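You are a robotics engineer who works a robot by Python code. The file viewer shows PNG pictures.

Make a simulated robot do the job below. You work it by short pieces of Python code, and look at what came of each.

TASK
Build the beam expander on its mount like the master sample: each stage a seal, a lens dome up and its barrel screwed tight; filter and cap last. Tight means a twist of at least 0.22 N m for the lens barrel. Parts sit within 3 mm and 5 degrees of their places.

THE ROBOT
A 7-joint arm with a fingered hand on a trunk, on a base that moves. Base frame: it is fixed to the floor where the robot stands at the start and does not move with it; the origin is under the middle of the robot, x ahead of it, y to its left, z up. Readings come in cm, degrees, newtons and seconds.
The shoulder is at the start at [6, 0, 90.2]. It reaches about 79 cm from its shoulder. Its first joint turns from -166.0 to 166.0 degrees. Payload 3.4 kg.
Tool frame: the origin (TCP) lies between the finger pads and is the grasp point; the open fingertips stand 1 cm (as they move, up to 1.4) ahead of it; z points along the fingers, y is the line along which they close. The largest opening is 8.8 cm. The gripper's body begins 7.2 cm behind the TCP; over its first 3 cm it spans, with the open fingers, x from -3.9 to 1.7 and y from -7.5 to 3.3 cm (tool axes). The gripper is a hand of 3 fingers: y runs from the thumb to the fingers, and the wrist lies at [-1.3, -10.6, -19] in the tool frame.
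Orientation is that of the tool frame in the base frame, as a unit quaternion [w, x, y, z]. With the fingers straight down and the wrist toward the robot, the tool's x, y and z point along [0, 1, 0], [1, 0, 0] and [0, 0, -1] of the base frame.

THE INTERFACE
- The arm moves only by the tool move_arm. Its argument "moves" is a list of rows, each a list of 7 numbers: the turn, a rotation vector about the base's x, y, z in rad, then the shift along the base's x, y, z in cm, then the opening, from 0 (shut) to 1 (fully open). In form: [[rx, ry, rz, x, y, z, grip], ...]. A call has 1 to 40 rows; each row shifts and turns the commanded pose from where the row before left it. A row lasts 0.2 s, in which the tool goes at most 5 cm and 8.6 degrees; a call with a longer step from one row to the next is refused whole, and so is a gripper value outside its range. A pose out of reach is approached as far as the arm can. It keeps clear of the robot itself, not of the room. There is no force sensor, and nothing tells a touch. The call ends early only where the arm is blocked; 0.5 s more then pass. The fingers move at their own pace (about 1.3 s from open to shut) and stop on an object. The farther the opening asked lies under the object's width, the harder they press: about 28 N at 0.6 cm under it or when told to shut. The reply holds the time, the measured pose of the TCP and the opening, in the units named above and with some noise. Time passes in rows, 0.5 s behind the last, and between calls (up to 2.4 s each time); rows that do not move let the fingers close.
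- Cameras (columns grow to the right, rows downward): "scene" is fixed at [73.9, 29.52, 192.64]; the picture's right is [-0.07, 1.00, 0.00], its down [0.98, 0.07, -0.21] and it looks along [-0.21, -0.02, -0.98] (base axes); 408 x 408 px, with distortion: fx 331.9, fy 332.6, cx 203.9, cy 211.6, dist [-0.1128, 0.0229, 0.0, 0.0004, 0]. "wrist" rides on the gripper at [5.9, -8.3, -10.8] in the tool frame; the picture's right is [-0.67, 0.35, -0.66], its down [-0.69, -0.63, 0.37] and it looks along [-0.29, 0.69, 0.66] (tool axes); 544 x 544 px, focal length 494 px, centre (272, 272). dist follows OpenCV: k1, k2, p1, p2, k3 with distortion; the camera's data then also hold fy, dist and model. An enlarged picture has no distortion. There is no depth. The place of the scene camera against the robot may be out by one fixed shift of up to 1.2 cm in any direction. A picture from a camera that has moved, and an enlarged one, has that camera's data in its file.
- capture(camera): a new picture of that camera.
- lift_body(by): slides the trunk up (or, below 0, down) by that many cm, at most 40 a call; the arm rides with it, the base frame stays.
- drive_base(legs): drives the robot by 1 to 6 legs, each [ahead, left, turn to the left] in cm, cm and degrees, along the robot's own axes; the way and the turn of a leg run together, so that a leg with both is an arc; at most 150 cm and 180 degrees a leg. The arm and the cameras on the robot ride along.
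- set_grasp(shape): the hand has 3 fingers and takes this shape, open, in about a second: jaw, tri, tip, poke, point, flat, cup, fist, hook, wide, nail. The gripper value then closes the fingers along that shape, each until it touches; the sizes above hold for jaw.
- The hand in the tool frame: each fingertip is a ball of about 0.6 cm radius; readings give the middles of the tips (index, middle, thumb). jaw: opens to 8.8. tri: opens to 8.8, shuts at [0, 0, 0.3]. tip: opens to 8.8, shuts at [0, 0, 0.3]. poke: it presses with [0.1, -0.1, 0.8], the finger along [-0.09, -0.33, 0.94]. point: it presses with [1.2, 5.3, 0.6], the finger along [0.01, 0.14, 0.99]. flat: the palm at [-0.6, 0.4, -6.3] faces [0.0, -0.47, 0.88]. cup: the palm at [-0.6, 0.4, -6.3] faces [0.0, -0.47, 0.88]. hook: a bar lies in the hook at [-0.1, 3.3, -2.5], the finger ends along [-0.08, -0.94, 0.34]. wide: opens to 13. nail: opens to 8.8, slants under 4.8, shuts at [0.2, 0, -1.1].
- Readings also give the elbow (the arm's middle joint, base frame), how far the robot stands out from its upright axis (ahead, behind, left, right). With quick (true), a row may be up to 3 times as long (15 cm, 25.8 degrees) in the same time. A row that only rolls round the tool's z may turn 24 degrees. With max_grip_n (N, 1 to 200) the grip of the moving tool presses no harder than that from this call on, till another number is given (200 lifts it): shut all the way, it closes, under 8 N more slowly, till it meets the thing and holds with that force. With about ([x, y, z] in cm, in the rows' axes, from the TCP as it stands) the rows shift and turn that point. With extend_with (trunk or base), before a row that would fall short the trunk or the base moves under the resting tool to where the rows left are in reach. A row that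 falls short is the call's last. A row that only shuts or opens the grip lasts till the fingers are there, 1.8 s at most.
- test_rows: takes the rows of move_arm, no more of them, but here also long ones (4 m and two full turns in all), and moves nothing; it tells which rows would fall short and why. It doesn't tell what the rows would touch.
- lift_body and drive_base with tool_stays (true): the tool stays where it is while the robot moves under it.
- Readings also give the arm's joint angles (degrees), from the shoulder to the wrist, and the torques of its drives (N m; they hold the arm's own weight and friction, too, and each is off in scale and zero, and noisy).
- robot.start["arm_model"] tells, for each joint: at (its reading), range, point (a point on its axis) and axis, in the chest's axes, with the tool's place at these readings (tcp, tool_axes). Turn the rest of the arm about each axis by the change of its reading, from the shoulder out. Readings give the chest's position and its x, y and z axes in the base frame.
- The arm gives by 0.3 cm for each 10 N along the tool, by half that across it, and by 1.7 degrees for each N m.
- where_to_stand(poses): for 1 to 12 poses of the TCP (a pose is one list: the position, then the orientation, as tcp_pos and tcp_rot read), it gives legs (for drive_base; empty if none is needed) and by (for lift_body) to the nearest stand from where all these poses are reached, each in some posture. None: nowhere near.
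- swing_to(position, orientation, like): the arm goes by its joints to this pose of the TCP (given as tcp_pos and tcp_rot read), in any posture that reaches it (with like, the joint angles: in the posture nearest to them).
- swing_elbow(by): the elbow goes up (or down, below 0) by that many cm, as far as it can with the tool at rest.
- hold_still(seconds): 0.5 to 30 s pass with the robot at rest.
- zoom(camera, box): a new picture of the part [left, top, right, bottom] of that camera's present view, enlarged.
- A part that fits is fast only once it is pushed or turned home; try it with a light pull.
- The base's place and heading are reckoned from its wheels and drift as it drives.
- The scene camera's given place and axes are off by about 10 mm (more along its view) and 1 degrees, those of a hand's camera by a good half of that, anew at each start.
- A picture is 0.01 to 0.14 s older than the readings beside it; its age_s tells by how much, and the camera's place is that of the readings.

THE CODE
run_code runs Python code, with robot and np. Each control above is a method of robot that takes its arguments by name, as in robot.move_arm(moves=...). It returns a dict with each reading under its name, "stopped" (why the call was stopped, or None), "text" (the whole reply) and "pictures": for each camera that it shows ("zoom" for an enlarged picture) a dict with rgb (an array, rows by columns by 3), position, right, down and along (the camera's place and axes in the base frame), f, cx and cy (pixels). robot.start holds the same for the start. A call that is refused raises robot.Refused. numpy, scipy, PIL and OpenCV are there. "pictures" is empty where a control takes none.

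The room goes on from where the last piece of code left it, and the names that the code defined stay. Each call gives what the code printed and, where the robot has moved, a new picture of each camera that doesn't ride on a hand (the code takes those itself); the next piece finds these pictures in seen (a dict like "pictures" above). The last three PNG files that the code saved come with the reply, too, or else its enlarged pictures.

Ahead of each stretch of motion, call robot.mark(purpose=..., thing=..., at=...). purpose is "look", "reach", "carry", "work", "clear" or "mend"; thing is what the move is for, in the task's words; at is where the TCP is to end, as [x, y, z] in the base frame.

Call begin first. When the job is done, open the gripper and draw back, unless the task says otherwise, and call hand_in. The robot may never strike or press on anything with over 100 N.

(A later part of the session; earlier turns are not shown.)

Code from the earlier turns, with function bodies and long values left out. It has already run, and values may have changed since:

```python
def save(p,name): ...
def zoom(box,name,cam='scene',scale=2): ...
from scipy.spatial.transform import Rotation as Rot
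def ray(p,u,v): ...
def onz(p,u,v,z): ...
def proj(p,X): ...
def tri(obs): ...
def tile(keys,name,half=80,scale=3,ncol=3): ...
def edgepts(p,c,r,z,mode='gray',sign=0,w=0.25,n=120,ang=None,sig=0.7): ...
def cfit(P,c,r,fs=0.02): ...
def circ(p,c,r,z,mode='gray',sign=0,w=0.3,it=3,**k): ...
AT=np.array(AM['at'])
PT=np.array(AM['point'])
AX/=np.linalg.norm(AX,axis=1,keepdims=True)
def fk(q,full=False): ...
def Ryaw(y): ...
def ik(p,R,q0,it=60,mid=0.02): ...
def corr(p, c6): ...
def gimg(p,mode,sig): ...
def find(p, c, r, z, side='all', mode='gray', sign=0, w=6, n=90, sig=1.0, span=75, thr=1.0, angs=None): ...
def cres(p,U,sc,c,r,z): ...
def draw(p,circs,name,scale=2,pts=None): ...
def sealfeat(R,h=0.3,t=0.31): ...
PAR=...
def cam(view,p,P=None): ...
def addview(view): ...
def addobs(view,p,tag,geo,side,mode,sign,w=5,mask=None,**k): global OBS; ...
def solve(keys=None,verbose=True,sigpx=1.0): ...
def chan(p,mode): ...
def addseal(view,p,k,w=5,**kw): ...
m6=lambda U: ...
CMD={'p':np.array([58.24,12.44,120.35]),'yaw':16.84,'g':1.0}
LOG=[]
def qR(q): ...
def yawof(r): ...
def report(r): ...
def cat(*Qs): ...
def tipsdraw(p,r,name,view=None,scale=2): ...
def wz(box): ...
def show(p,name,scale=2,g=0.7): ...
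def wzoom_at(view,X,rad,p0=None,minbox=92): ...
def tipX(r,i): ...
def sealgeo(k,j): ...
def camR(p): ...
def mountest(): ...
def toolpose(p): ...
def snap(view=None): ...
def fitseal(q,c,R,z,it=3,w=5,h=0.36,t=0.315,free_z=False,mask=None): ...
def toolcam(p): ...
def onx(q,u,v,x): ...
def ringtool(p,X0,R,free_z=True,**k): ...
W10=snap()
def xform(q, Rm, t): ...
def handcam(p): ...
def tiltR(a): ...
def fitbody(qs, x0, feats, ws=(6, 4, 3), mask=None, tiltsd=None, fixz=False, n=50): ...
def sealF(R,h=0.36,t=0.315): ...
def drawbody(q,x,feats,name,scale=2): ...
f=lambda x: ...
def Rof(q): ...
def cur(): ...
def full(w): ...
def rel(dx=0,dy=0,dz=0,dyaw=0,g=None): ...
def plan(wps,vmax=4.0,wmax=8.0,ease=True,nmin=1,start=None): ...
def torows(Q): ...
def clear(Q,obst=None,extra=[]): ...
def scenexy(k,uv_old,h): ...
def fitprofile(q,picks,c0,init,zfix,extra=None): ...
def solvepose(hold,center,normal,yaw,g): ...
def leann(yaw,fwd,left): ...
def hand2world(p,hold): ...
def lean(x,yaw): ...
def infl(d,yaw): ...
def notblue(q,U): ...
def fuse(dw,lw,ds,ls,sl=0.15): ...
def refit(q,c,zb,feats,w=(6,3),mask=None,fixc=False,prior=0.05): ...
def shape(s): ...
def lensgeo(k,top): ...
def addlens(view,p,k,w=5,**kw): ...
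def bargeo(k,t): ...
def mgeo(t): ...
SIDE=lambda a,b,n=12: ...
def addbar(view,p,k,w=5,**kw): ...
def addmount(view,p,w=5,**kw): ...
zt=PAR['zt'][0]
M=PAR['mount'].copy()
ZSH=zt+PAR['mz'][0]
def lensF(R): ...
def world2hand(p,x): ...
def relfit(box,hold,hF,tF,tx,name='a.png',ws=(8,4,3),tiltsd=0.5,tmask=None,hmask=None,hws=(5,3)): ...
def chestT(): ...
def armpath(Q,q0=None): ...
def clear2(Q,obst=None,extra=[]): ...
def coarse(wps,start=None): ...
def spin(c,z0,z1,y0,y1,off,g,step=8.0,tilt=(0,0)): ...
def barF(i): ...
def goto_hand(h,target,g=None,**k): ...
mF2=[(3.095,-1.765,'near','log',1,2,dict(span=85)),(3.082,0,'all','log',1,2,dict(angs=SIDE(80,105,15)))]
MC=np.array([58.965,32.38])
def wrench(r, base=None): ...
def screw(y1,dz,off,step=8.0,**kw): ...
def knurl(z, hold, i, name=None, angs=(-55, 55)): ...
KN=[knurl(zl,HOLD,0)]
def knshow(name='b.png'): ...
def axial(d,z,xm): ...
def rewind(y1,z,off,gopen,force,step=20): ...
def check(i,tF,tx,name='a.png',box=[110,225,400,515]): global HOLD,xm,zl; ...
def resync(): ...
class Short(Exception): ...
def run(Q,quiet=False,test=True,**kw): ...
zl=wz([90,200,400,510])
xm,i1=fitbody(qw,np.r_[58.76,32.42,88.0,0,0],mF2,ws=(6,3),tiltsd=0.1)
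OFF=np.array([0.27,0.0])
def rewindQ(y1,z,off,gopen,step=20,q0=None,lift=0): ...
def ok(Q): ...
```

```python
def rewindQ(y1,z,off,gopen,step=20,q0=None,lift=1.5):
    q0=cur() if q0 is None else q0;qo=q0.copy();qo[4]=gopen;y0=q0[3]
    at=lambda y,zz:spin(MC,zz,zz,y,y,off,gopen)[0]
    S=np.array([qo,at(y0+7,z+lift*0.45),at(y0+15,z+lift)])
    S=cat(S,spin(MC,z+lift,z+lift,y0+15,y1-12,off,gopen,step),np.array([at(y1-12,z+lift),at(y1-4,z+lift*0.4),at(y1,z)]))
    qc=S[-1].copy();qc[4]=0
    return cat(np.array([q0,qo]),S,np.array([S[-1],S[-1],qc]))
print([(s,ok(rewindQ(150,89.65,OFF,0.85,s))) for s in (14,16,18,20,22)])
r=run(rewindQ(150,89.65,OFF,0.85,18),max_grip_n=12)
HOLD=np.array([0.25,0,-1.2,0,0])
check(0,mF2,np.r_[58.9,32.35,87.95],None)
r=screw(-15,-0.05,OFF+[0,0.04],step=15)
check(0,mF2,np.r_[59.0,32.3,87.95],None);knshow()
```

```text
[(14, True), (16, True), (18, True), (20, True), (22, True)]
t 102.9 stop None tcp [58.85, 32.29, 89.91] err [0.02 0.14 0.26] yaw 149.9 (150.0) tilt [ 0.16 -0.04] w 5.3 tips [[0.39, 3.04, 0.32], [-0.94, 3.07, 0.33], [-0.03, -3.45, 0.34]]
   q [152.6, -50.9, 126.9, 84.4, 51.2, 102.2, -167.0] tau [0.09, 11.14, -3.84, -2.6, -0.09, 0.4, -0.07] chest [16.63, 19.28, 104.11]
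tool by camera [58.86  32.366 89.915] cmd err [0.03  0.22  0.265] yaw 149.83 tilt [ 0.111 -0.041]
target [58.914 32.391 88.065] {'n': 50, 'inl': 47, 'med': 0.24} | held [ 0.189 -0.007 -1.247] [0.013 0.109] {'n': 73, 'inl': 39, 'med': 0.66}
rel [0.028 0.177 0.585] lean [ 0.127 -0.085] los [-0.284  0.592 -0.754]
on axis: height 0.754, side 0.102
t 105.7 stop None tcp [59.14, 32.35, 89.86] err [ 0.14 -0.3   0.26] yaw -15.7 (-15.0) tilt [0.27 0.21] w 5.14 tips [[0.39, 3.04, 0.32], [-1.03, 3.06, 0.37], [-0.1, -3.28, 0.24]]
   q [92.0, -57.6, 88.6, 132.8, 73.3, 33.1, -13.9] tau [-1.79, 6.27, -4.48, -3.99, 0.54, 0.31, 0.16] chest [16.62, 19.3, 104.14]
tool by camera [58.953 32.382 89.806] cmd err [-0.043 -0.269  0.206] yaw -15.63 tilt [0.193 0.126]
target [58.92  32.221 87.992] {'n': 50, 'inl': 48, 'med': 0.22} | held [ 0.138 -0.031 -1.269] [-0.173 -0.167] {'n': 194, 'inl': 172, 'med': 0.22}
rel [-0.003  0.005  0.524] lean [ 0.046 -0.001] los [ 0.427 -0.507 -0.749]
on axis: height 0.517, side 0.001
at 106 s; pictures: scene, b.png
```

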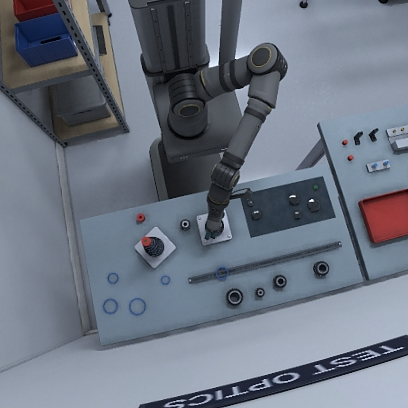

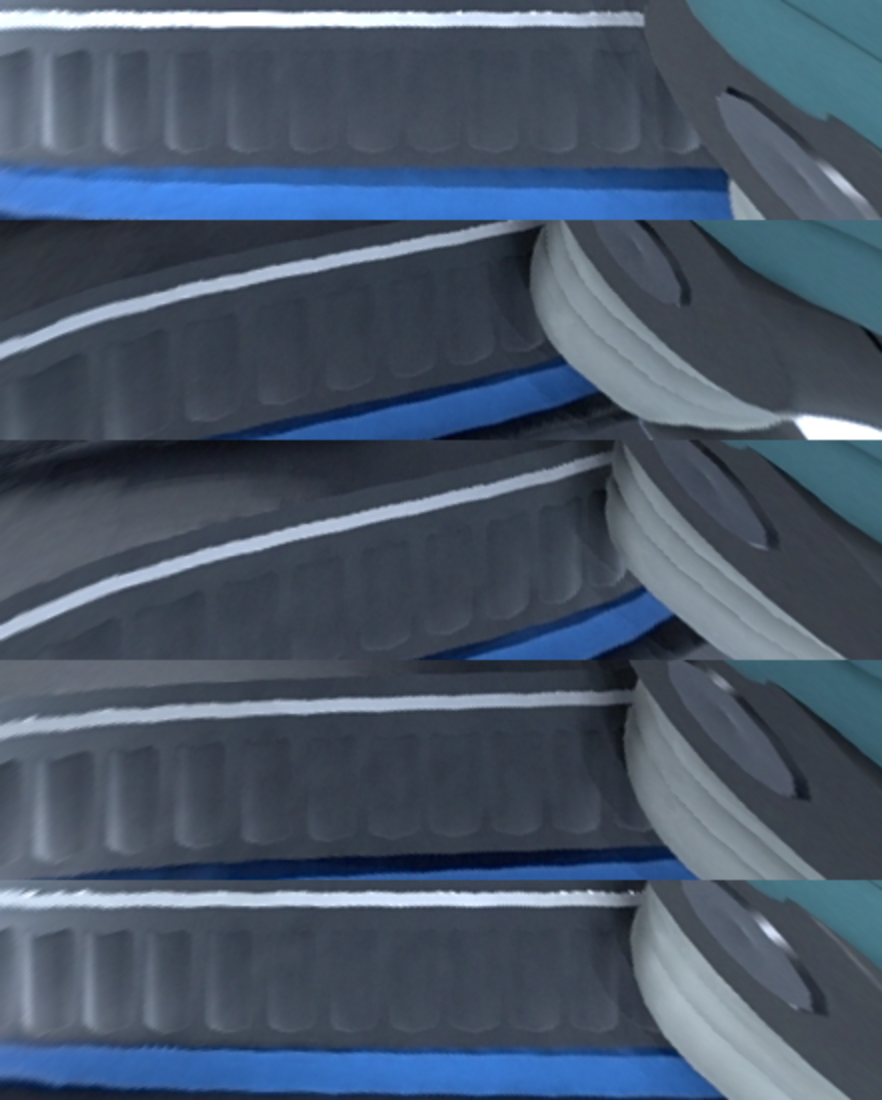

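```python
CMD['yaw']-=0.4;CMD['p']=CMD['p']+[0.03,-0.03,0.1]
def check(i,tF,tx,name='a.png',box=[110,225,400,515],h0=None):
    global HOLD,zl,xm,HB
    snap();zl=wz(box);qw=corr(zl,PAR['cw'])
    xm,i1=fitbody(qw,np.r_[tx[:3],0,0],tF,ws=(12,6,3),tiltsd=0.1)
    xb,i2=fitbody(qw,xm+[0,0,h0 or HB,0,0],barF(i),ws=(5,3),tiltsd=0.5)
    HOLD=world2hand(zl,xb);print('target',xm[:3],i1,'held',HOLD[:3],np.degrees(xb[3:]),i2)
    HB=axial(xb[:3]-xm[:3],zl,xm);KN.append(knurl(zl,HOLD,i))
    if name: draw(qw,[(xm[:2],f[0],xm[2]+f[1]) for f in tF]+[(xb[:2],f[0],xb[2]+f[1]) for f in barF(i)],name)
    return HB
HB=0.5
r=screw(-178,-0.05,np.array([0.18,0.0]),step=15)
check(0,mF2,np.r_[58.85,32.3,87.95],None)
Q=rewindQ(150,89.66,OFF,0.85,18);print(ok(Q))
r=run(Q,max_grip_n=12)
check(0,mF2,np.r_[58.9,32.35,87.95],None)
r=screw(40,-0.03,(HOLD[:2]+OFF)/2,step=14)
check(0,mF2,np.r_[59.0,32.3,87.95]);knshow()
```

```text
t 109.2 stop None tcp [58.95, 32.3, 89.82] err [-0.02  0.1   0.17] yaw -177.9 (-178.0) tilt [0.32 0.17] w 5.22 tips [[0.39, 3.04, 0.32], [-0.93, 3.09, 0.32], [-0.04, -3.26, 0.33]]
   q [142.4, -64.9, 110.8, 77.3, 49.5, 112.6, 161.9] tau [0.3, 12.05, -5.6, -1.8, -0.39, 0.53, -0.01] chest [16.67, 19.33, 104.02]
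tool by camera [58.77  32.199 89.777] cmd err [-0.201 -0.001  0.127] yaw -177.83 tilt [0.111 0.2  ]
target [58.769 32.232 87.956] {'n': 54, 'inl': 47, 'med': 0.23} held [-0.019 -0.082 -1.285] [-0.217 -0.238] {'n': 210, 'inl': 163, 'med': 0.26}
on axis: height 0.456, side 0.006
True
t 116.5 stop None tcp [58.9, 32.22, 89.82] err [0.07 0.07 0.16] yaw 150.7 (150.0) tilt [0.14 0.21] w 5.94 tips [[0.52, 3.28, 0.25], [-0.89, 3.17, 0.39], [0.02, -3.55, 0.26]]
   q [54.3, 74.4, 83.0, 84.4, -38.1, 94.9, -105.5] tau [0.48, -9.85, 5.59, -1.34, 0.25, 0.35, -0.02] chest [16.73, 19.33, 104.07]
tool by camera [58.793 32.226 89.833] cmd err [-0.037  0.079  0.173] yaw 150.67 tilt [0.149 0.075]
target [58.937 32.316 87.998] {'n': 48, 'inl': 44, 'med': 0.25} held [ 0.142 -0.076 -1.387] [0.201 0.156] {'n': 177, 'inl': 158, 'med': 0.18}
on axis: height 0.481, side 0.010
t 118.6 stop None tcp [58.89, 32.65, 89.88] err [0.03 0.09 0.25] yaw 40.4 (40.0) tilt [0.3  0.11] w 5.36 tips [[0.52, 2.98, 0.29], [-1.0, 2.97, 0.33], [-0.08, -3.4, 0.32]]
   q [83.7, 27.0, 79.7, 132.0, -27.7, 11.9, -10.8] tau [-0.17, -3.21, 2.59, -2.87, 0.2, -0.15, 0.07] chest [16.6, 19.26, 104.13]
tool by camera [59.001 32.549 89.876] cmd err [ 0.139 -0.013  0.246] yaw 40.37 tilt [0.29  0.081]
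target [59.077 32.334 88.018] {'n': 53, 'inl': 48, 'med': 0.22} held [ 0.179 -0.144 -1.374] [0.006 0.024] {'n': 204, 'inl': 179, 'med': 0.31}
on axis: height 0.446, side 0.004
at 119 s; pictures: scene, a.png, b.png
```

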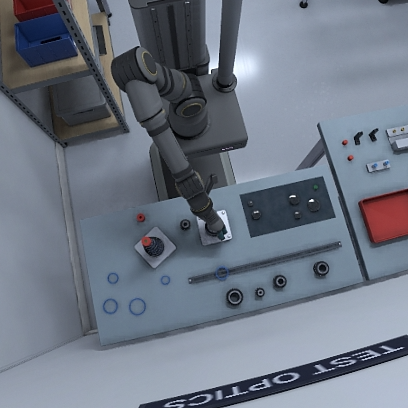

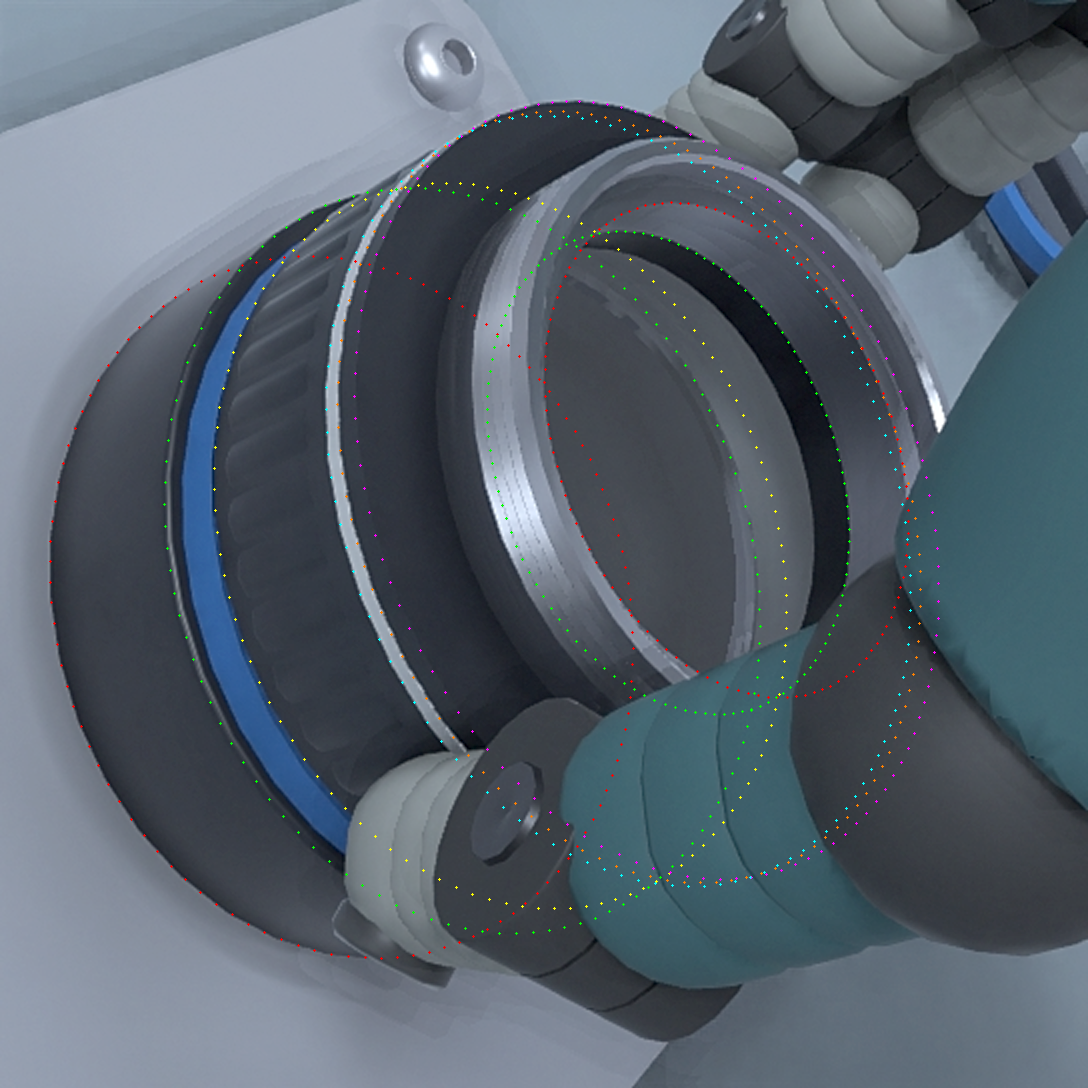

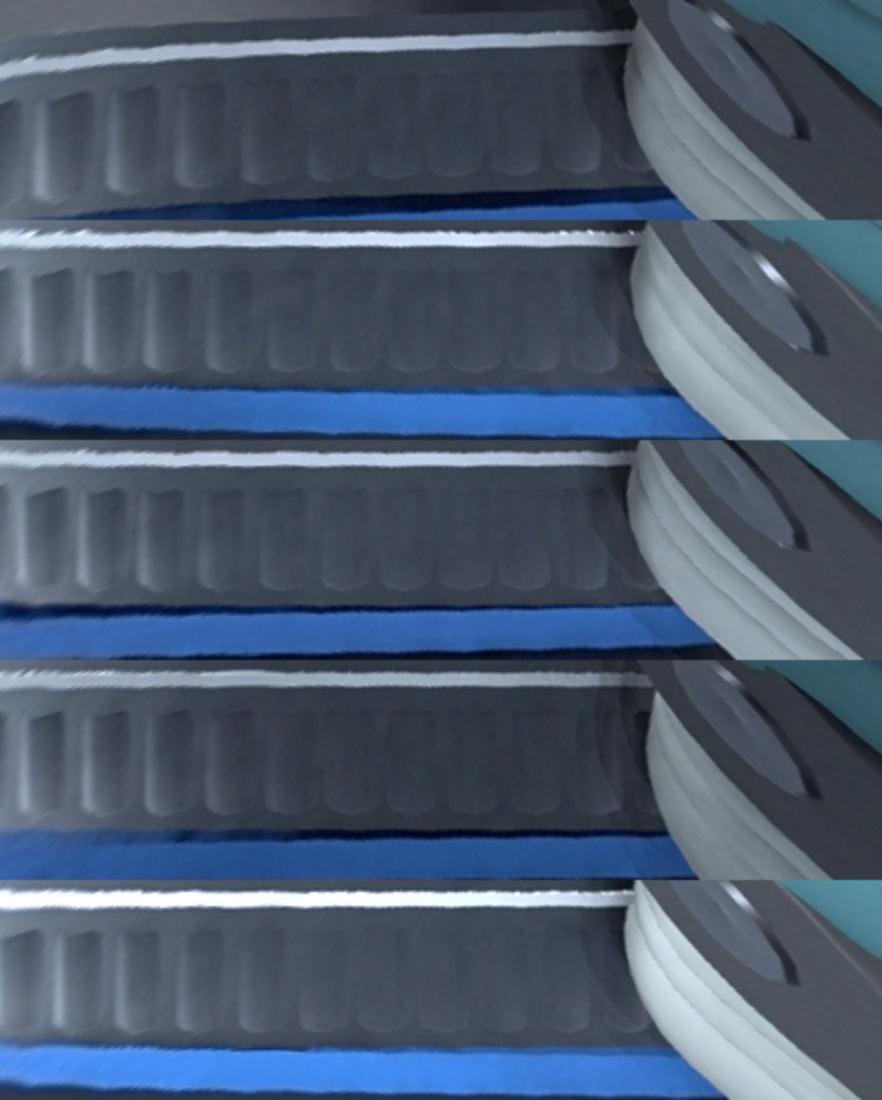

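```python
def linkframes(q):
    R=np.eye(3);t=np.zeros(3);F=[]
    for i in range(7):
        Ri=Rot.from_rotvec(AX[i]*np.radians(q[i]-AT[i])).as_matrix();t=t+R@(PT[i]-Ri@PT[i]);R=R@Ri;F.append((R.copy(),t.copy()))
    return F
def greg(q):
    _,_,pts,axs=fk(q,True);F=linkframes(q);Y=[];g=np.array([0,0,9.81])
    for l in range(1,7):
        R,t=F[l];o=R@PT[l]+t
        Y.append([axs[j]@np.cross((o-pts[j])/100,g) if j<=l else 0 for j in range(7)])
        for e in range(3): Y.append([axs[j]@np.cross(R[:,e]*0.1,g) if j<=l else 0 for j in range(7)])
    return np.hstack([np.array(Y).T,np.eye(7)*0.3])
SIG=np.array([0.3,0.45,0.3,0.35,0.1,0.12,0.035])
FREE=[robot.start]+[r for c,r in LOG if r['time']<8.9 or 11.5<r['time']<16.5 or 20<r['time']<46 or 49<r['time']<62 or abs(r['time']-90.2)<0.1]
def gfit():
    global GP
    A=np.vstack([greg(r['joint angles'])/SIG[:,None] for r in FREE]);y=np.concatenate([np.array(r['joint torques'])/SIG for r in FREE])
    GP=np.linalg.solve(A.T@A+np.eye(A.shape[1])*0.5,A.T@y);return ((A@GP-y).reshape(-1,7)*SIG).std(0)
print(len(FREE),gfit())
def wrench(r,pr=True):
    q=r['joint angles'];t,R,pts,axs=fk(q,True)
    J=np.hstack([np.cross(axs,(t-pts)/100),axs]);e=np.array(r['joint torques'])-greg(q)@GP
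    P=np.diag(1/np.array([10,10,10,0.15,0.15,1.0])**2);A=J/SIG[:,None]
    C=np.linalg.inv(A.T@A+P);w=C@A.T@(e/SIG)
    F=R.T@w[:3]
    if pr: print('t',r['time'],'hand pushes (tool x,y,z) N',F.round(1),'clockwise twist %.2f +- %.2f'%(-w[5],np.sqrt(C[5,5])))
    return F,-w[5]
for c,r in LOG[-16:]: wrench(r)
r=screw(-20,-0.05,HOLD[:2],step=10);wrench(r)
check(0,mF2,np.r_[59.0,32.3,87.95],None);knshow()
```

```text
24 [0.258 0.303 0.188 0.211 0.049 0.061 0.028]
t 63.0 hand pushes (tool x,y,z) N [-0.3  1.3  4.1] clockwise twist 0.07 +- 0.07
t 65.2 hand pushes (tool x,y,z) N [ 1.  -0.7  5.1] clockwise twist 0.15 +- 0.09
t 67.8 hand pushes (tool x,y,z) N [-2.1 -2.6  3. ] clockwise twist 0.12 +- 0.09
t 70.4 hand pushes (tool x,y,z) N [-1.3  1.3  3.8] clockwise twist 0.13 +- 0.07
t 71.1 hand pushes (tool x,y,z) N [-2.5 -0.5 -7.3] clockwise twist -0.01 +- 0.07
t 79.3 hand pushes (tool x,y,z) N [ 0.8  0.8 -1.1] clockwise twist -0.05 +- 0.07
t 81.9 hand pushes (tool x,y,z) N [ 2.5 -2.3 -2.9] clockwise twist 0.12 +- 0.10
t 84.9 hand pushes (tool x,y,z) N [-4.1  0.2 -2.1] clockwise twist 0.11 +- 0.07
t 90.2 hand pushes (tool x,y,z) N [ 0.1  0.3 -0.1] clockwise twist -0.04 +- 0.11
t 93.3 hand pushes (tool x,y,z) N [-11.6  -2.3  -0.8] clockwise twist 0.10 +- 0.07
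t 94.4 hand pushes (tool x,y,z) N [-5.9  3.   2. ] clockwise twist 0.13 +- 0.07
t 102.9 hand pushes (tool x,y,z) N [-0.1 -0.2  0.5] clockwise twist -0.06 +- 0.07
t 105.7 hand pushes (tool x,y,z) N [ 4.3 -4.1 -3. ] clockwise twist 0.11 +- 0.10
t 109.2 hand pushes (tool x,y,z) N [ 0.5 -0.3 -1.7] clockwise twist -0.05 +- 0.07
t 116.5 hand pushes (tool x,y,z) N [-0.1 -0.4 -0.9] clockwise twist -0.03 +- 0.08
t 118.6 hand pushes (tool x,y,z) N [ 1.9 -0.9 -0.9] clockwise twist 0.02 +- 0.11
t 120.6 stop None tcp [59.16, 32.43, 89.77] err [-0.   -0.07  0.19] yaw -19.5 (-20.0) tilt [-0.09 -0.07] w 5.23 tips [[0.48, 3.07, 0.31], [-0.97, 3.11, 0.36], [-0.04, -3.45, 0.28]]
   q [14.7, 7.5, 26.2, 131.3, -66.1, 32.4, 101.8] tau [-0.57, -5.98, 1.52, -3.81, -0.02, -0.51, 0.15] chest [16.59, 19.24, 104.13]
t 120.6 hand pushes (tool x,y,z) N [ 2.3 -3.  -1.3] clockwise twist 0.07 +- 0.09
tool by camera [59.159 32.418 89.869] cmd err [-0.002 -0.08   0.289] yaw -19.39 tilt [-0.191 -0.127]
target [59.059 32.274 88.042] {'n': 55, 'inl': 51, 'med': 0.23} held [ 0.141 -0.08  -1.384] [-0.044  0.062] {'n': 195, 'inl': 184, 'med': 0.23}
on axis: height 0.432, side 0.000
at 121 s; pictures: scene, b.png
```

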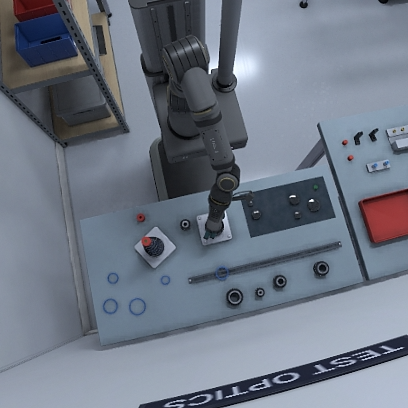

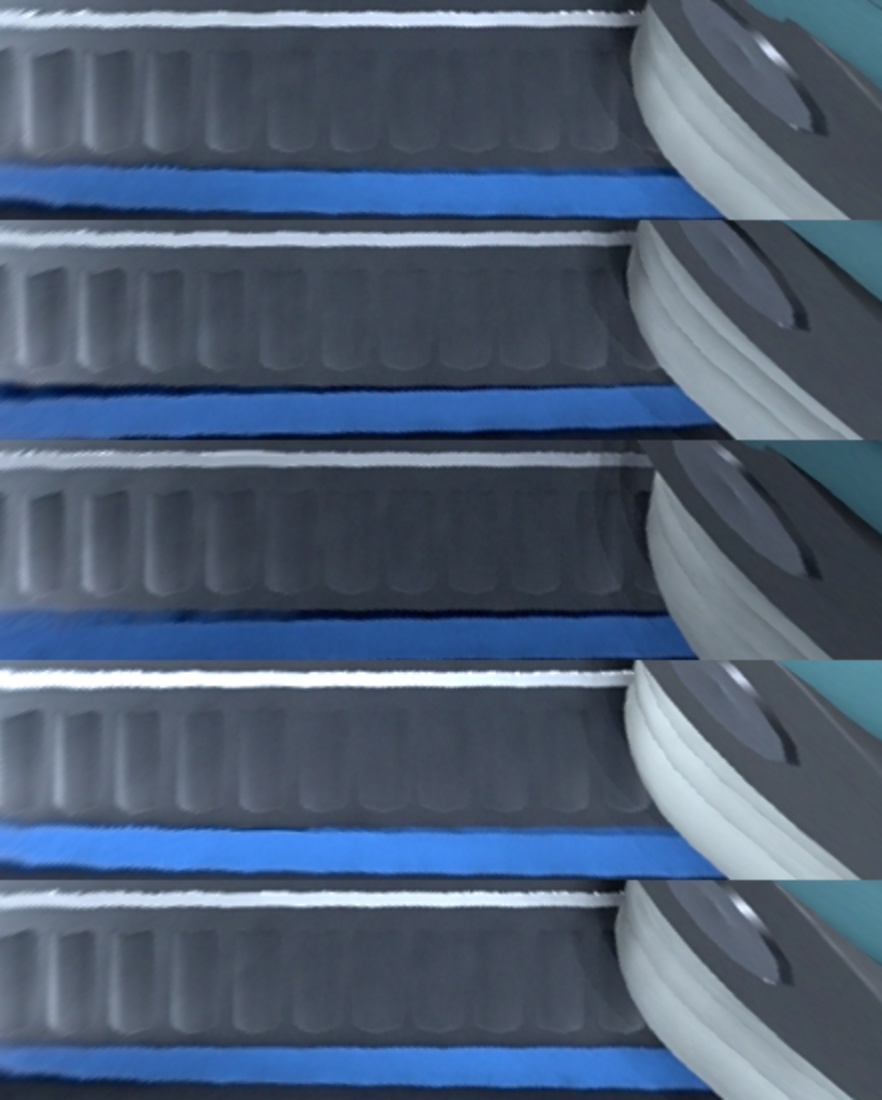

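```python
for y in (-70,-120,-170):
    r=screw(y,-0.02,HOLD[:2],step=10);F,tw=wrench(r)
    check(0,mF2,np.r_[59.0,32.3,87.95],None)
    if tw>0.25: break
knshow()
```

```text
t 122.1 stop None tcp [59.08, 32.29, 89.79] err [-0.05 -0.06  0.23] yaw -69.4 (-70.0) tilt [0.2  0.15] w 5.19 tips [[0.48, 3.07, 0.31], [-0.97, 3.11, 0.36], [-0.04, -3.45, 0.28]]
   q [9.1, 23.7, 28.8, 111.1, -50.8, 69.7, 132.9] tau [-2.05, -7.78, 2.53, -4.31, 0.15, -0.28, 0.05] chest [16.59, 19.23, 104.08]
t 122.1 hand pushes (tool x,y,z) N [ 0.8 -5.6 -0.5] clockwise twist 0.11 +- 0.09
tool by camera [59.127 32.238 89.861] cmd err [ 0.001 -0.115  0.301] yaw -69.42 tilt [0.134 0.24 ]
target [59.015 32.207 88.032] {'n': 55, 'inl': 52, 'med': 0.23} held [ 0.1   -0.047 -1.394] [-0.052  0.026] {'n': 199, 'inl': 184, 'med': 0.22}
on axis: height 0.423, side 0.003
t 123.7 stop None tcp [58.95, 32.24, 89.83] err [-0.08 -0.05  0.29] yaw -119.1 (-120.0) tilt [ 0.22 -0.06] w 5.34 tips [[0.55, 3.12, 0.28], [-0.86, 3.1, 0.34], [-0.14, -3.38, 0.28]]
   q [6.6, 38.0, 23.3, 88.0, -30.4, 92.1, 161.0] tau [-0.45, -10.61, 2.34, -3.76, 0.6, 0.41, 0.11] chest [16.61, 19.25, 104.1]
t 123.7 hand pushes (tool x,y,z) N [-2.7 -2.4 -0.8] clockwise twist 0.30 +- 0.08
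tool by camera [59.019 32.214 89.83 ] cmd err [-0.009 -0.076  0.29 ] yaw -118.93 tilt [ 0.248 -0.145]
target [58.968 32.233 87.984] {'n': 51, 'inl': 48, 'med': 0.23} held [ 0.038 -0.04  -1.394] [-0.045 -0.005] {'n': 218, 'inl': 212, 'med': 0.24}
on axis: height 0.431, side 0.003
at 124 s; pictures: scene, b.png
```

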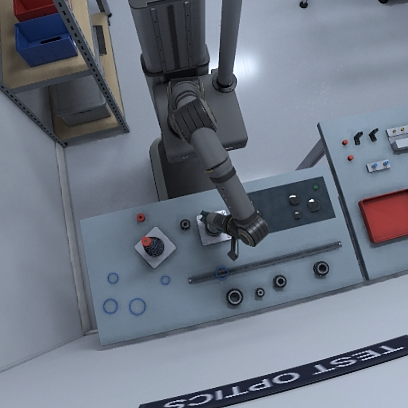

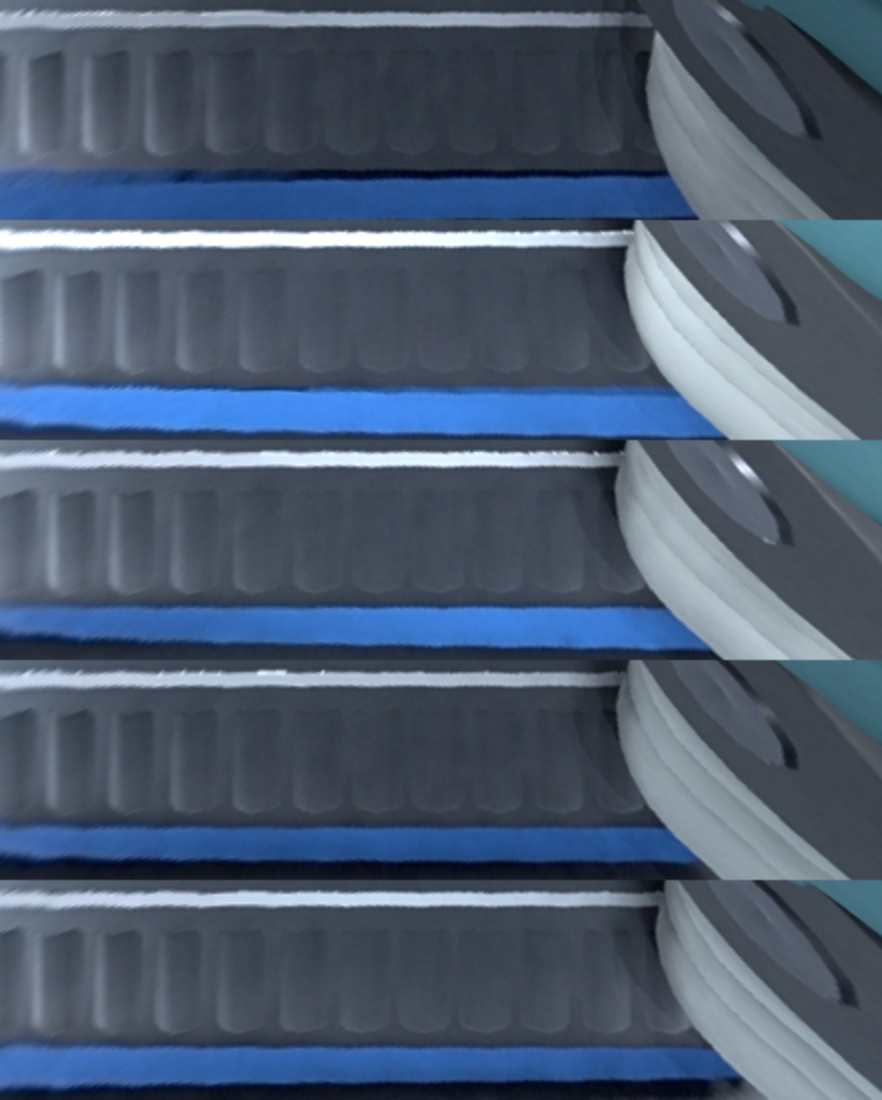

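```python
r=run(np.array([cur(),cur(),cur()]),max_grip_n=22,quiet=True);wrench(r)
check(0,mF2,np.r_[59.0,32.3,87.95],None)
r=screw(-132,0,HOLD[:2],step=4);F,tw=wrench(r)
check(0,mF2,np.r_[59.0,32.3,87.95]);knshow()
```

```text
t 124.4 hand pushes (tool x,y,z) N [-1.3 -3.1 -0.2] clockwise twist 0.26 +- 0.08
tool by camera [59.01  32.227 89.832] cmd err [-0.019 -0.062  0.292] yaw -118.94 tilt [ 0.209 -0.085]
target [58.989 32.233 88.001] {'n': 51, 'inl': 47, 'med': 0.19} held [ 0.009 -0.036 -1.395] [-0.026 -0.016] {'n': 214, 'inl': 209, 'med': 0.25}
on axis: height 0.422, side 0.004
t 125.4 stop None tcp [59.02, 32.34, 89.75] err [0.05 0.01 0.21] yaw -131.0 (-132.0) tilt [-0.15 -0.07] w 4.72 tips [[0.55, 3.12, 0.28], [-0.86, 3.1, 0.34], [-0.09, -3.23, 0.35]]
   q [6.7, 40.5, 21.3, 83.3, -24.4, 95.3, 168.0] tau [-0.33, -11.4, 1.97, -5.31, 0.35, -0.08, 0.22] chest [16.58, 19.24, 104.1]
t 125.4 hand pushes (tool x,y,z) N [-0.8 -4.9 -1.2] clockwise twist 0.41 +- 0.07
tool by camera [58.921 32.318 89.728] cmd err [-0.044 -0.015  0.188] yaw -131.05 tilt [ 0.013 -0.053]
target [58.893 32.287 87.89 ] {'n': 53, 'inl': 48, 'med': 0.23} held [-0.025 -0.009 -1.387] [0.006 0.018] {'n': 216, 'inl': 212, 'med': 0.24}
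on axis: height 0.426, side 0.001
at 125 s; pictures: scene, a.png, b.png
```

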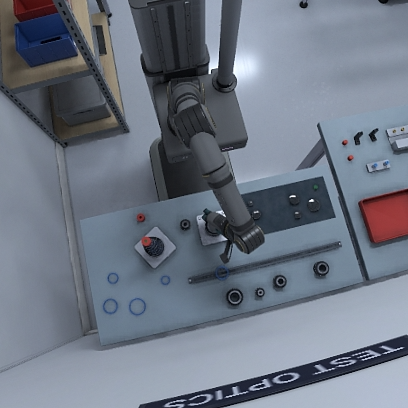

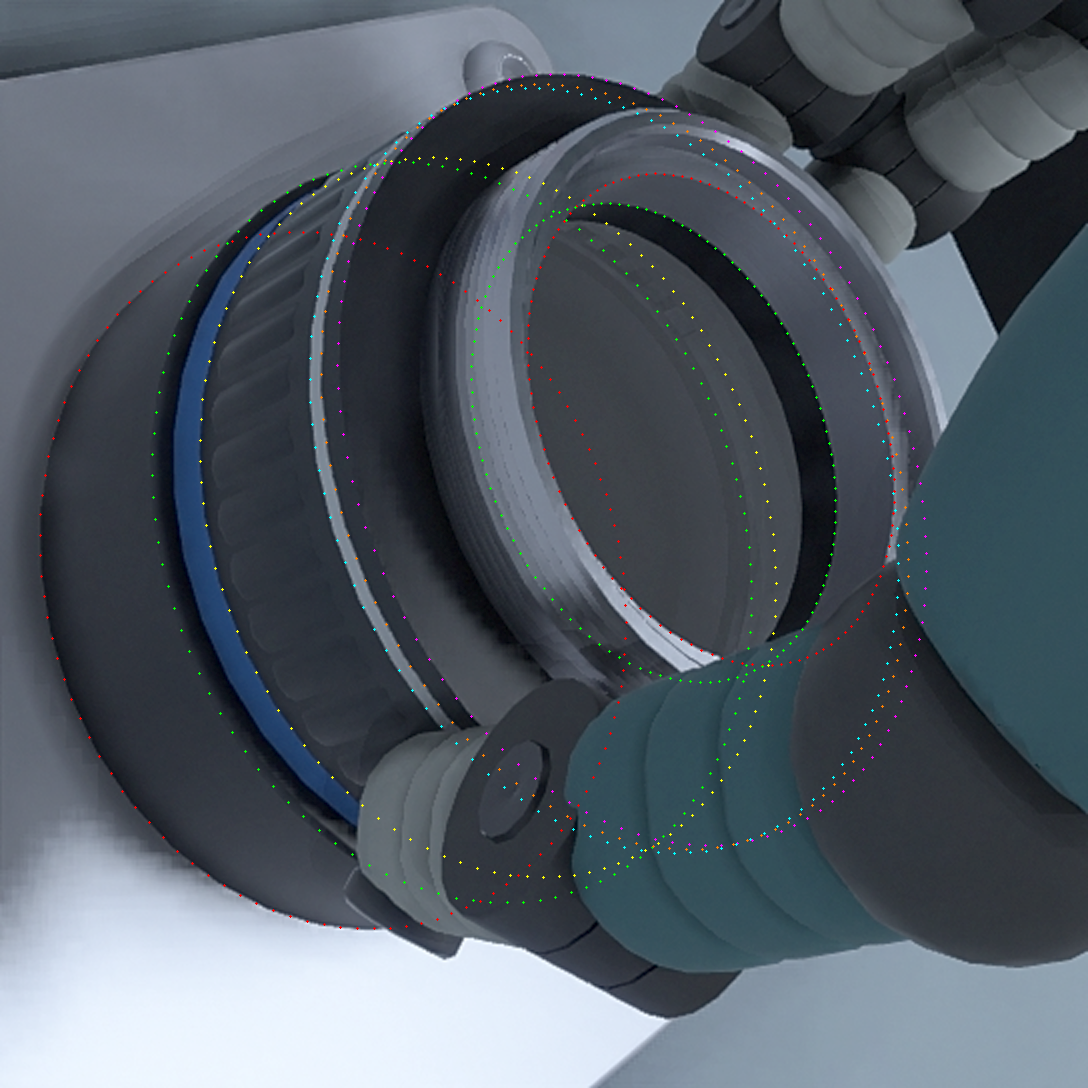

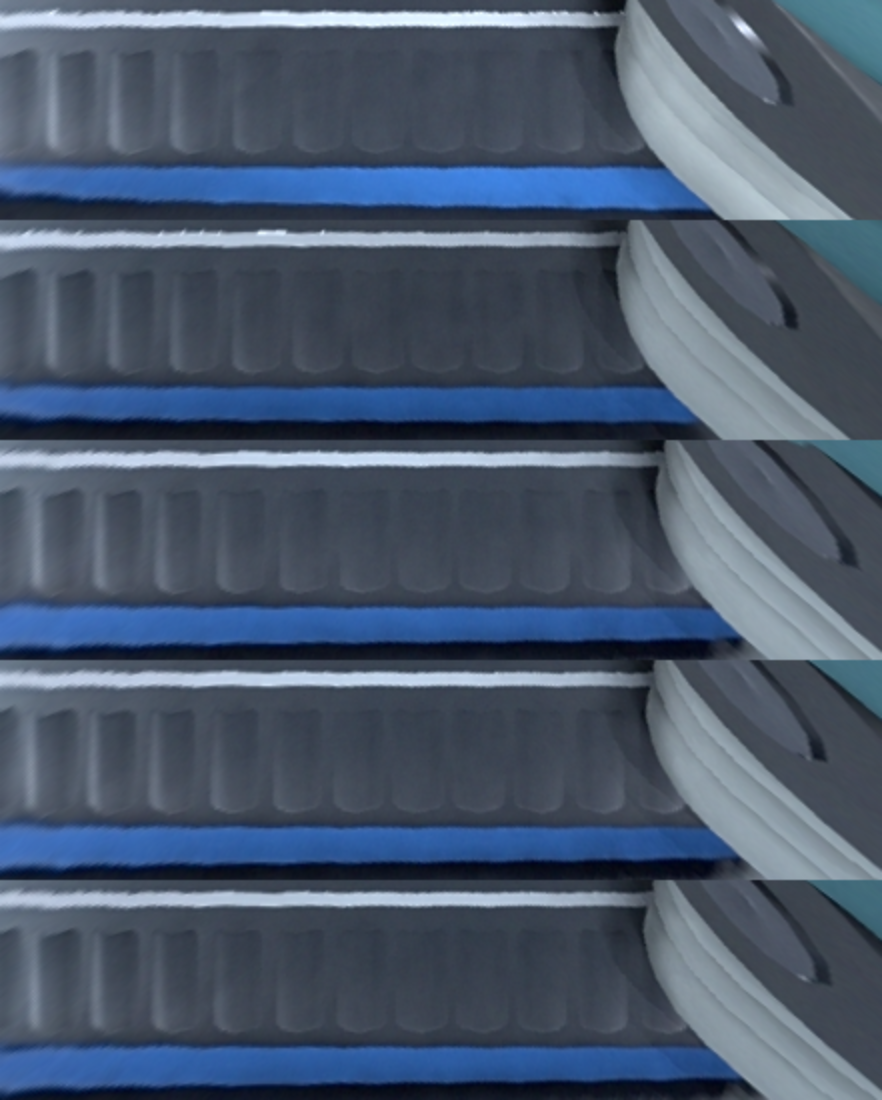

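```python
BODY=[([5.9,-8.3,-10.8],2.3),([4,-8.5,-13],1.8),([-0.6,-0.5,-7],2.8),([-0.8,-3.5,-10],3.2),([-1,-6.5,-13.5],3.9),([-1.3,-10.6,-19],4.8),([0,-4.5,-5],1.5),([0,3.5,-4],2.0)]
STAGE=1
def obst(top=None): return [(PAR['scap'][:2],85.0,103.2,3.2,1.3),(M,85.0,top or (ZSH+2.2*STAGE+2.0),3.2,2.6-0.3*STAGE)]
def clear2(Q,ob=None,extra=[],q0=None,skip=None):
    ob=ob or obst();best=(99,None);ap=armpath(Q,q0)
    for i,(q,e,pts) in enumerate(ap):
        for s in np.linspace(0,1,12):
            X=pts[3]*(1-s)+pts[5]*s
            for c,z0,z1,r0,r1 in ob:
                dd=np.hypot(np.maximum(np.hypot(*(X[:2]-c))-np.linspace(r0,r1,20),0),X[2]-np.linspace(z0,z1,20)).min()-3.8
                if dd<best[0]:best=(round(float(dd),1),i)
    a,b=skip or (0,len(Q))
    return 'n',len(Q)-1,'sample',clear(Q,ob[:1],extra),'stack',clear(Q[a:b],ob[1:],extra),'forearm',best,'ikerr',round(float(max(a[1] for a in ap)),2),ap[-1][0].round(0)
CMD['yaw']+=0.45;CMD['p']=CMD['p']+[0,-0.03,0.15]
def sealpinch(k,yaw,z):
    R=2.95-0.3*(int(k[-1])-1)
    g=np.r_[PAR[k],0]-Ryaw(yaw)@[0.25,R-0.16-0.1,0];return (g[0],g[1],z,yaw)
q0=cur();qo=rel(g=0.85)
for yaw in (15,22,30):
    g=sealpinch('seal2',yaw,88.5)
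    Q=cat(np.array([q0,qo]),plan([(q0[0],q0[1],94,-115,0.9),(66,29,99,-60,1),(78,17,100,-5,1),(g[0]-0.5,g[1],95,yaw-3,1),(*g,1)],start=qo,wmax=8.4))
    Q2=plan([(*sealpinch('seal2',yaw,84.6),0.16)],start=Q[-1])
    print(yaw,clear2(cat(Q,Q2),skip=(5,99)),robot.test_rows(moves=torows(cat(Q,Q2)))['text'].split('\n')[0])
```

```text
15 ('n', 23, 'sample', (3.2, 23, [5.9, -8.3, -10.8]), 'stack', (3.1, 0, [0, np.float64(4.698298990760396), 0.0]), 'forearm', (2.8, 23), 'ikerr', 0.0, array([ 43.,  63.,  18.,  53.,  10.,  35., -43.])) every row is in reach
22 ('n', 23, 'sample', (3.3, 23, [5.9, -8.3, -10.8]), 'stack', (3.1, 0, [0, np.float64(4.700894127096785), 0.0]), 'forearm', (3.7, 23), 'ikerr', 0.0, array([ 44.,  67.,  20.,  46.,  10.,  42., -52.])) every row is in reach
30 ('n', 24, 'sample', (4.1, 24, [5.9, -8.3, -10.8]), 'stack', (3.0, 0, [0, np.float64(4.6972782056042215), 0.0]), 'forearm', (4.0, 24), 'ikerr', 0.0, array([ 43.,  74.,  22.,  33.,  10.,  52., -59.])) every row is in reach
at 125 s; pictures: scene
```

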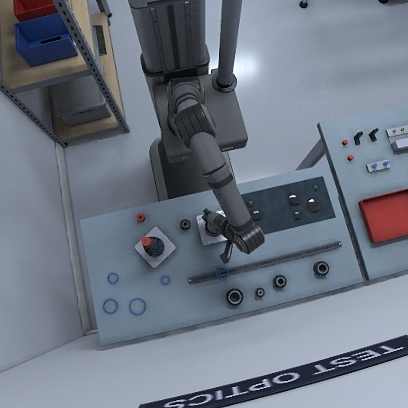

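```python
yaw=25
g=sealpinch('seal2',yaw,86.3)
robot.mark(purpose='clear',thing='largest barrel',at=[float(q0[0]),float(q0[1]),94])
Q=cat(np.array([q0,qo]),plan([(q0[0],q0[1],94,-115,0.9),(66,29,99,-60,1),(78,17,100,-5,1),(g[0]-0.5,g[1],95,yaw-3,1)],start=qo,wmax=8.4))
r=run(Q[:5],max_grip_n=200,quiet=True)
robot.mark(purpose='reach',thing='second seal',at=[float(g[0]),float(g[1]),84.6])
r=run(Q[4:]);FREE.append(r)
shape('nail')
Q=plan([(g[0],g[1],89,yaw,0.16),(*g,0.16)],vmax=1.5);print(clear2(Q))
r=run(Q);FREE.append(r)
W=snap();show(W,'a.png')
zr=wz([170,170,390,390]);qw=corr(zr,PAR['cw'])
x,info=fitbody(qw,np.r_[PAR['seal2'],zt,0,0],sealF(2.65,0.37),ws=(20,10,5,3),tiltsd=0.1);print(x,info,world2hand(zr,x))
sz=zoom([180,192,248,260],'c.png')
```

```text
t 132.0 stop None tcp [83.85, 8.18, 94.83] err [ 0.19 -0.01 -0.17] yaw 22.0 (22.0) tilt [-0.06 -0.1 ] w 8.64 tips [[0.44, 4.76, 0.3], [-1.04, 4.97, 0.31], [-0.03, -5.03, 0.08]]
   q [53.1, 65.0, 51.0, 40.7, -24.8, 55.1, -34.7] tau [0.38, -13.69, 2.77, -3.15, 0.17, -0.3, 0.04] chest [16.61, 19.22, 104.08]
t 132.9 stop None tcp [83.85, 8.18, 94.84] err [ 0.19 -0.01 -0.16] yaw 22.0 (22.0) tilt [-0.06 -0.1 ] w 8.15 tips [[0.09, 5.06, 0.04], [-0.81, -0.33, -3.7], [-0.03, -5.03, 0.08]]
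   q [53.1, 65.0, 51.0, 40.7, -24.8, 55.1, -34.6] tau [0.43, -13.15, 2.95, -3.48, 0.14, -0.24, -0.02] chest [16.61, 19.22, 104.08]
('n', 7, 'sample', (3.7, 7, [5.9, -8.3, -10.8]), 'stack', (22.8, 7, [5.9, -8.3, -10.8]), 'forearm', (5.0, 7), 'ikerr', 0.0, array([ 53.,  73.,  48.,  42., -23.,  48., -42.]))
t 135.1 stop None tcp [84.34, 8.25, 86.42] err [0.18 0.06 0.12] yaw 24.9 (25.0) tilt [-0.16 -0.03] w 1.48 tips [[0.17, 1.22, -1.12], [-0.82, -0.29, -4.02], [0.13, -1.53, -1.1]]
   q [52.9, 73.7, 49.8, 41.3, -24.5, 48.2, -41.4] tau [0.09, -13.3, 2.93, -3.45, 0.15, -0.25, -0.06] chest [16.62, 19.21, 104.08]
tool by camera [84.366  8.274 86.396] cmd err [0.203 0.08  0.096] yaw 24.93 tilt [-0.09  -0.081]
[86.347  9.379 85.035 -0.    -0.   ] {'n': 150, 'inl': 148, 'med': 0.43} [-0.19   2.22  -1.337  0.003  0.   ]
at 135 s; pictures: scene, a.png, c.png
```

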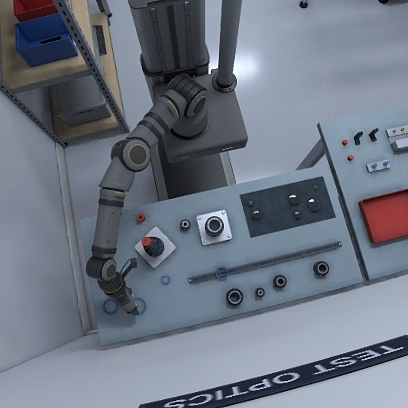

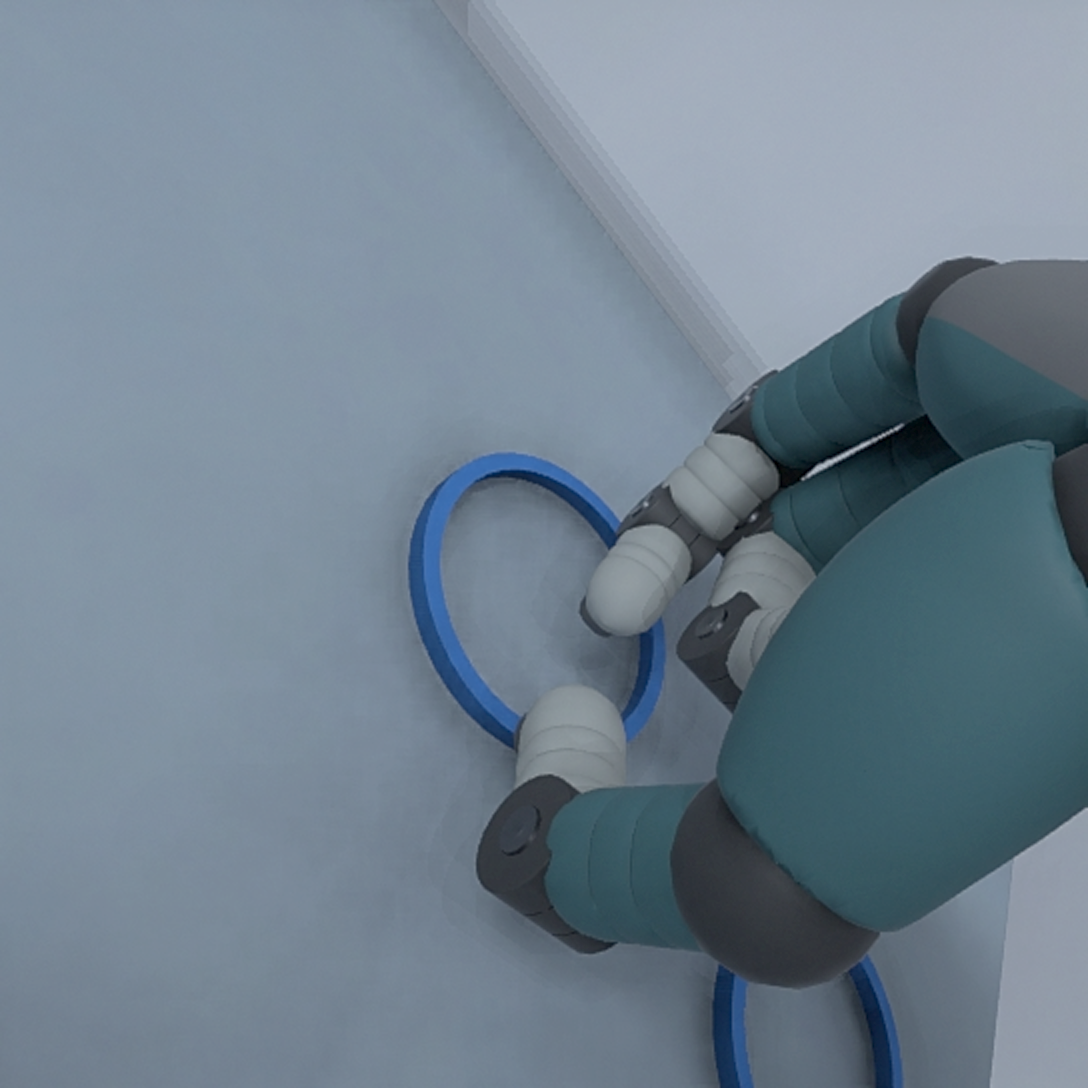

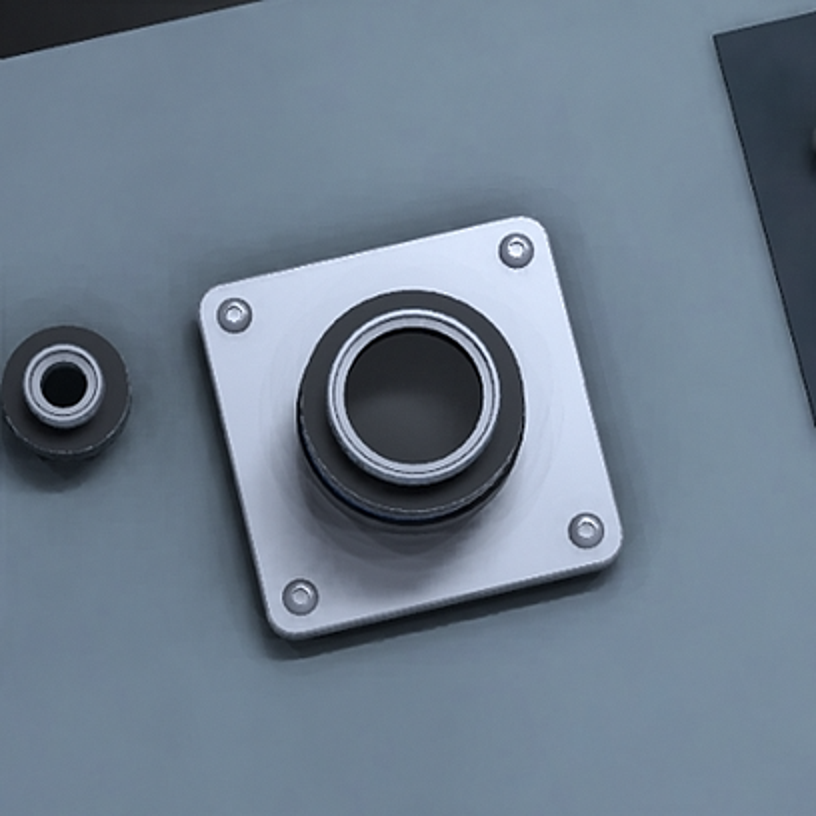

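```python
h=world2hand(zr,x)
x10,i10=fitbody(handcam(W10),[-0.15,2.85,0.35,0,0],sealF(2.95,0.37),ws=(6,3,2),tiltsd=0.1);print('first seal before shutting',x10,i10)
WALLY=x10[1]-2.79;NAILZ=x10[2]+0.08
qg=goto_hand(h,[-0.2,2.49+WALLY-0.1,NAILZ]);qa=qg.copy();qa[2]+=0.9;qc=qg.copy();qc[4]=0;print(qg-cur())
r=run(plan([qa,qg],vmax=0.6));wrench(r)
snap();zr=wz([195,190,395,390]);x,info=fitbody(handcam(zr),[-0.2,2.49+WALLY-0.1,NAILZ,0,0],sealF(2.65,0.37),ws=(12,6,3),tiltsd=0.1);print(x,info);show(wz([215,270,365,420]),'a.png')
```

```text
first seal before shutting [-0.082  2.853  0.325  0.001 -0.   ] {'n': 129, 'inl': 129, 'med': 0.23}
[-0.207 -0.107 -1.742  0.     0.     0.     0.   ]
t 136.4 stop None tcp [84.05, 8.4, 84.65] err [0.09 0.31 0.09] yaw 24.9 (25.0) tilt [-0.16 -0.03] w 1.35 tips [[0.17, 1.31, -0.99], [-0.77, -0.27, -3.94], [0.24, -1.33, -1.09]]
   q [53.6, 74.7, 49.4, 43.1, -24.5, 45.8, -41.9] tau [0.92, -13.11, 3.19, -3.44, 0.23, -0.06, -0.05] chest [16.62, 19.22, 104.08]
t 136.4 hand pushes (tool x,y,z) N [-0.3 -0.7  0.5] clockwise twist -0.11 +- 0.10
tool by camera [84.094  8.283 84.53 ] cmd err [ 0.138  0.196 -0.028] yaw 25.07 tilt [-0.072 -0.021]
[-0.143  2.478  0.38   0.001 -0.   ] {'n': 130, 'inl': 113, 'med': 0.27}
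at 136 s; pictures: scene, a.png
```

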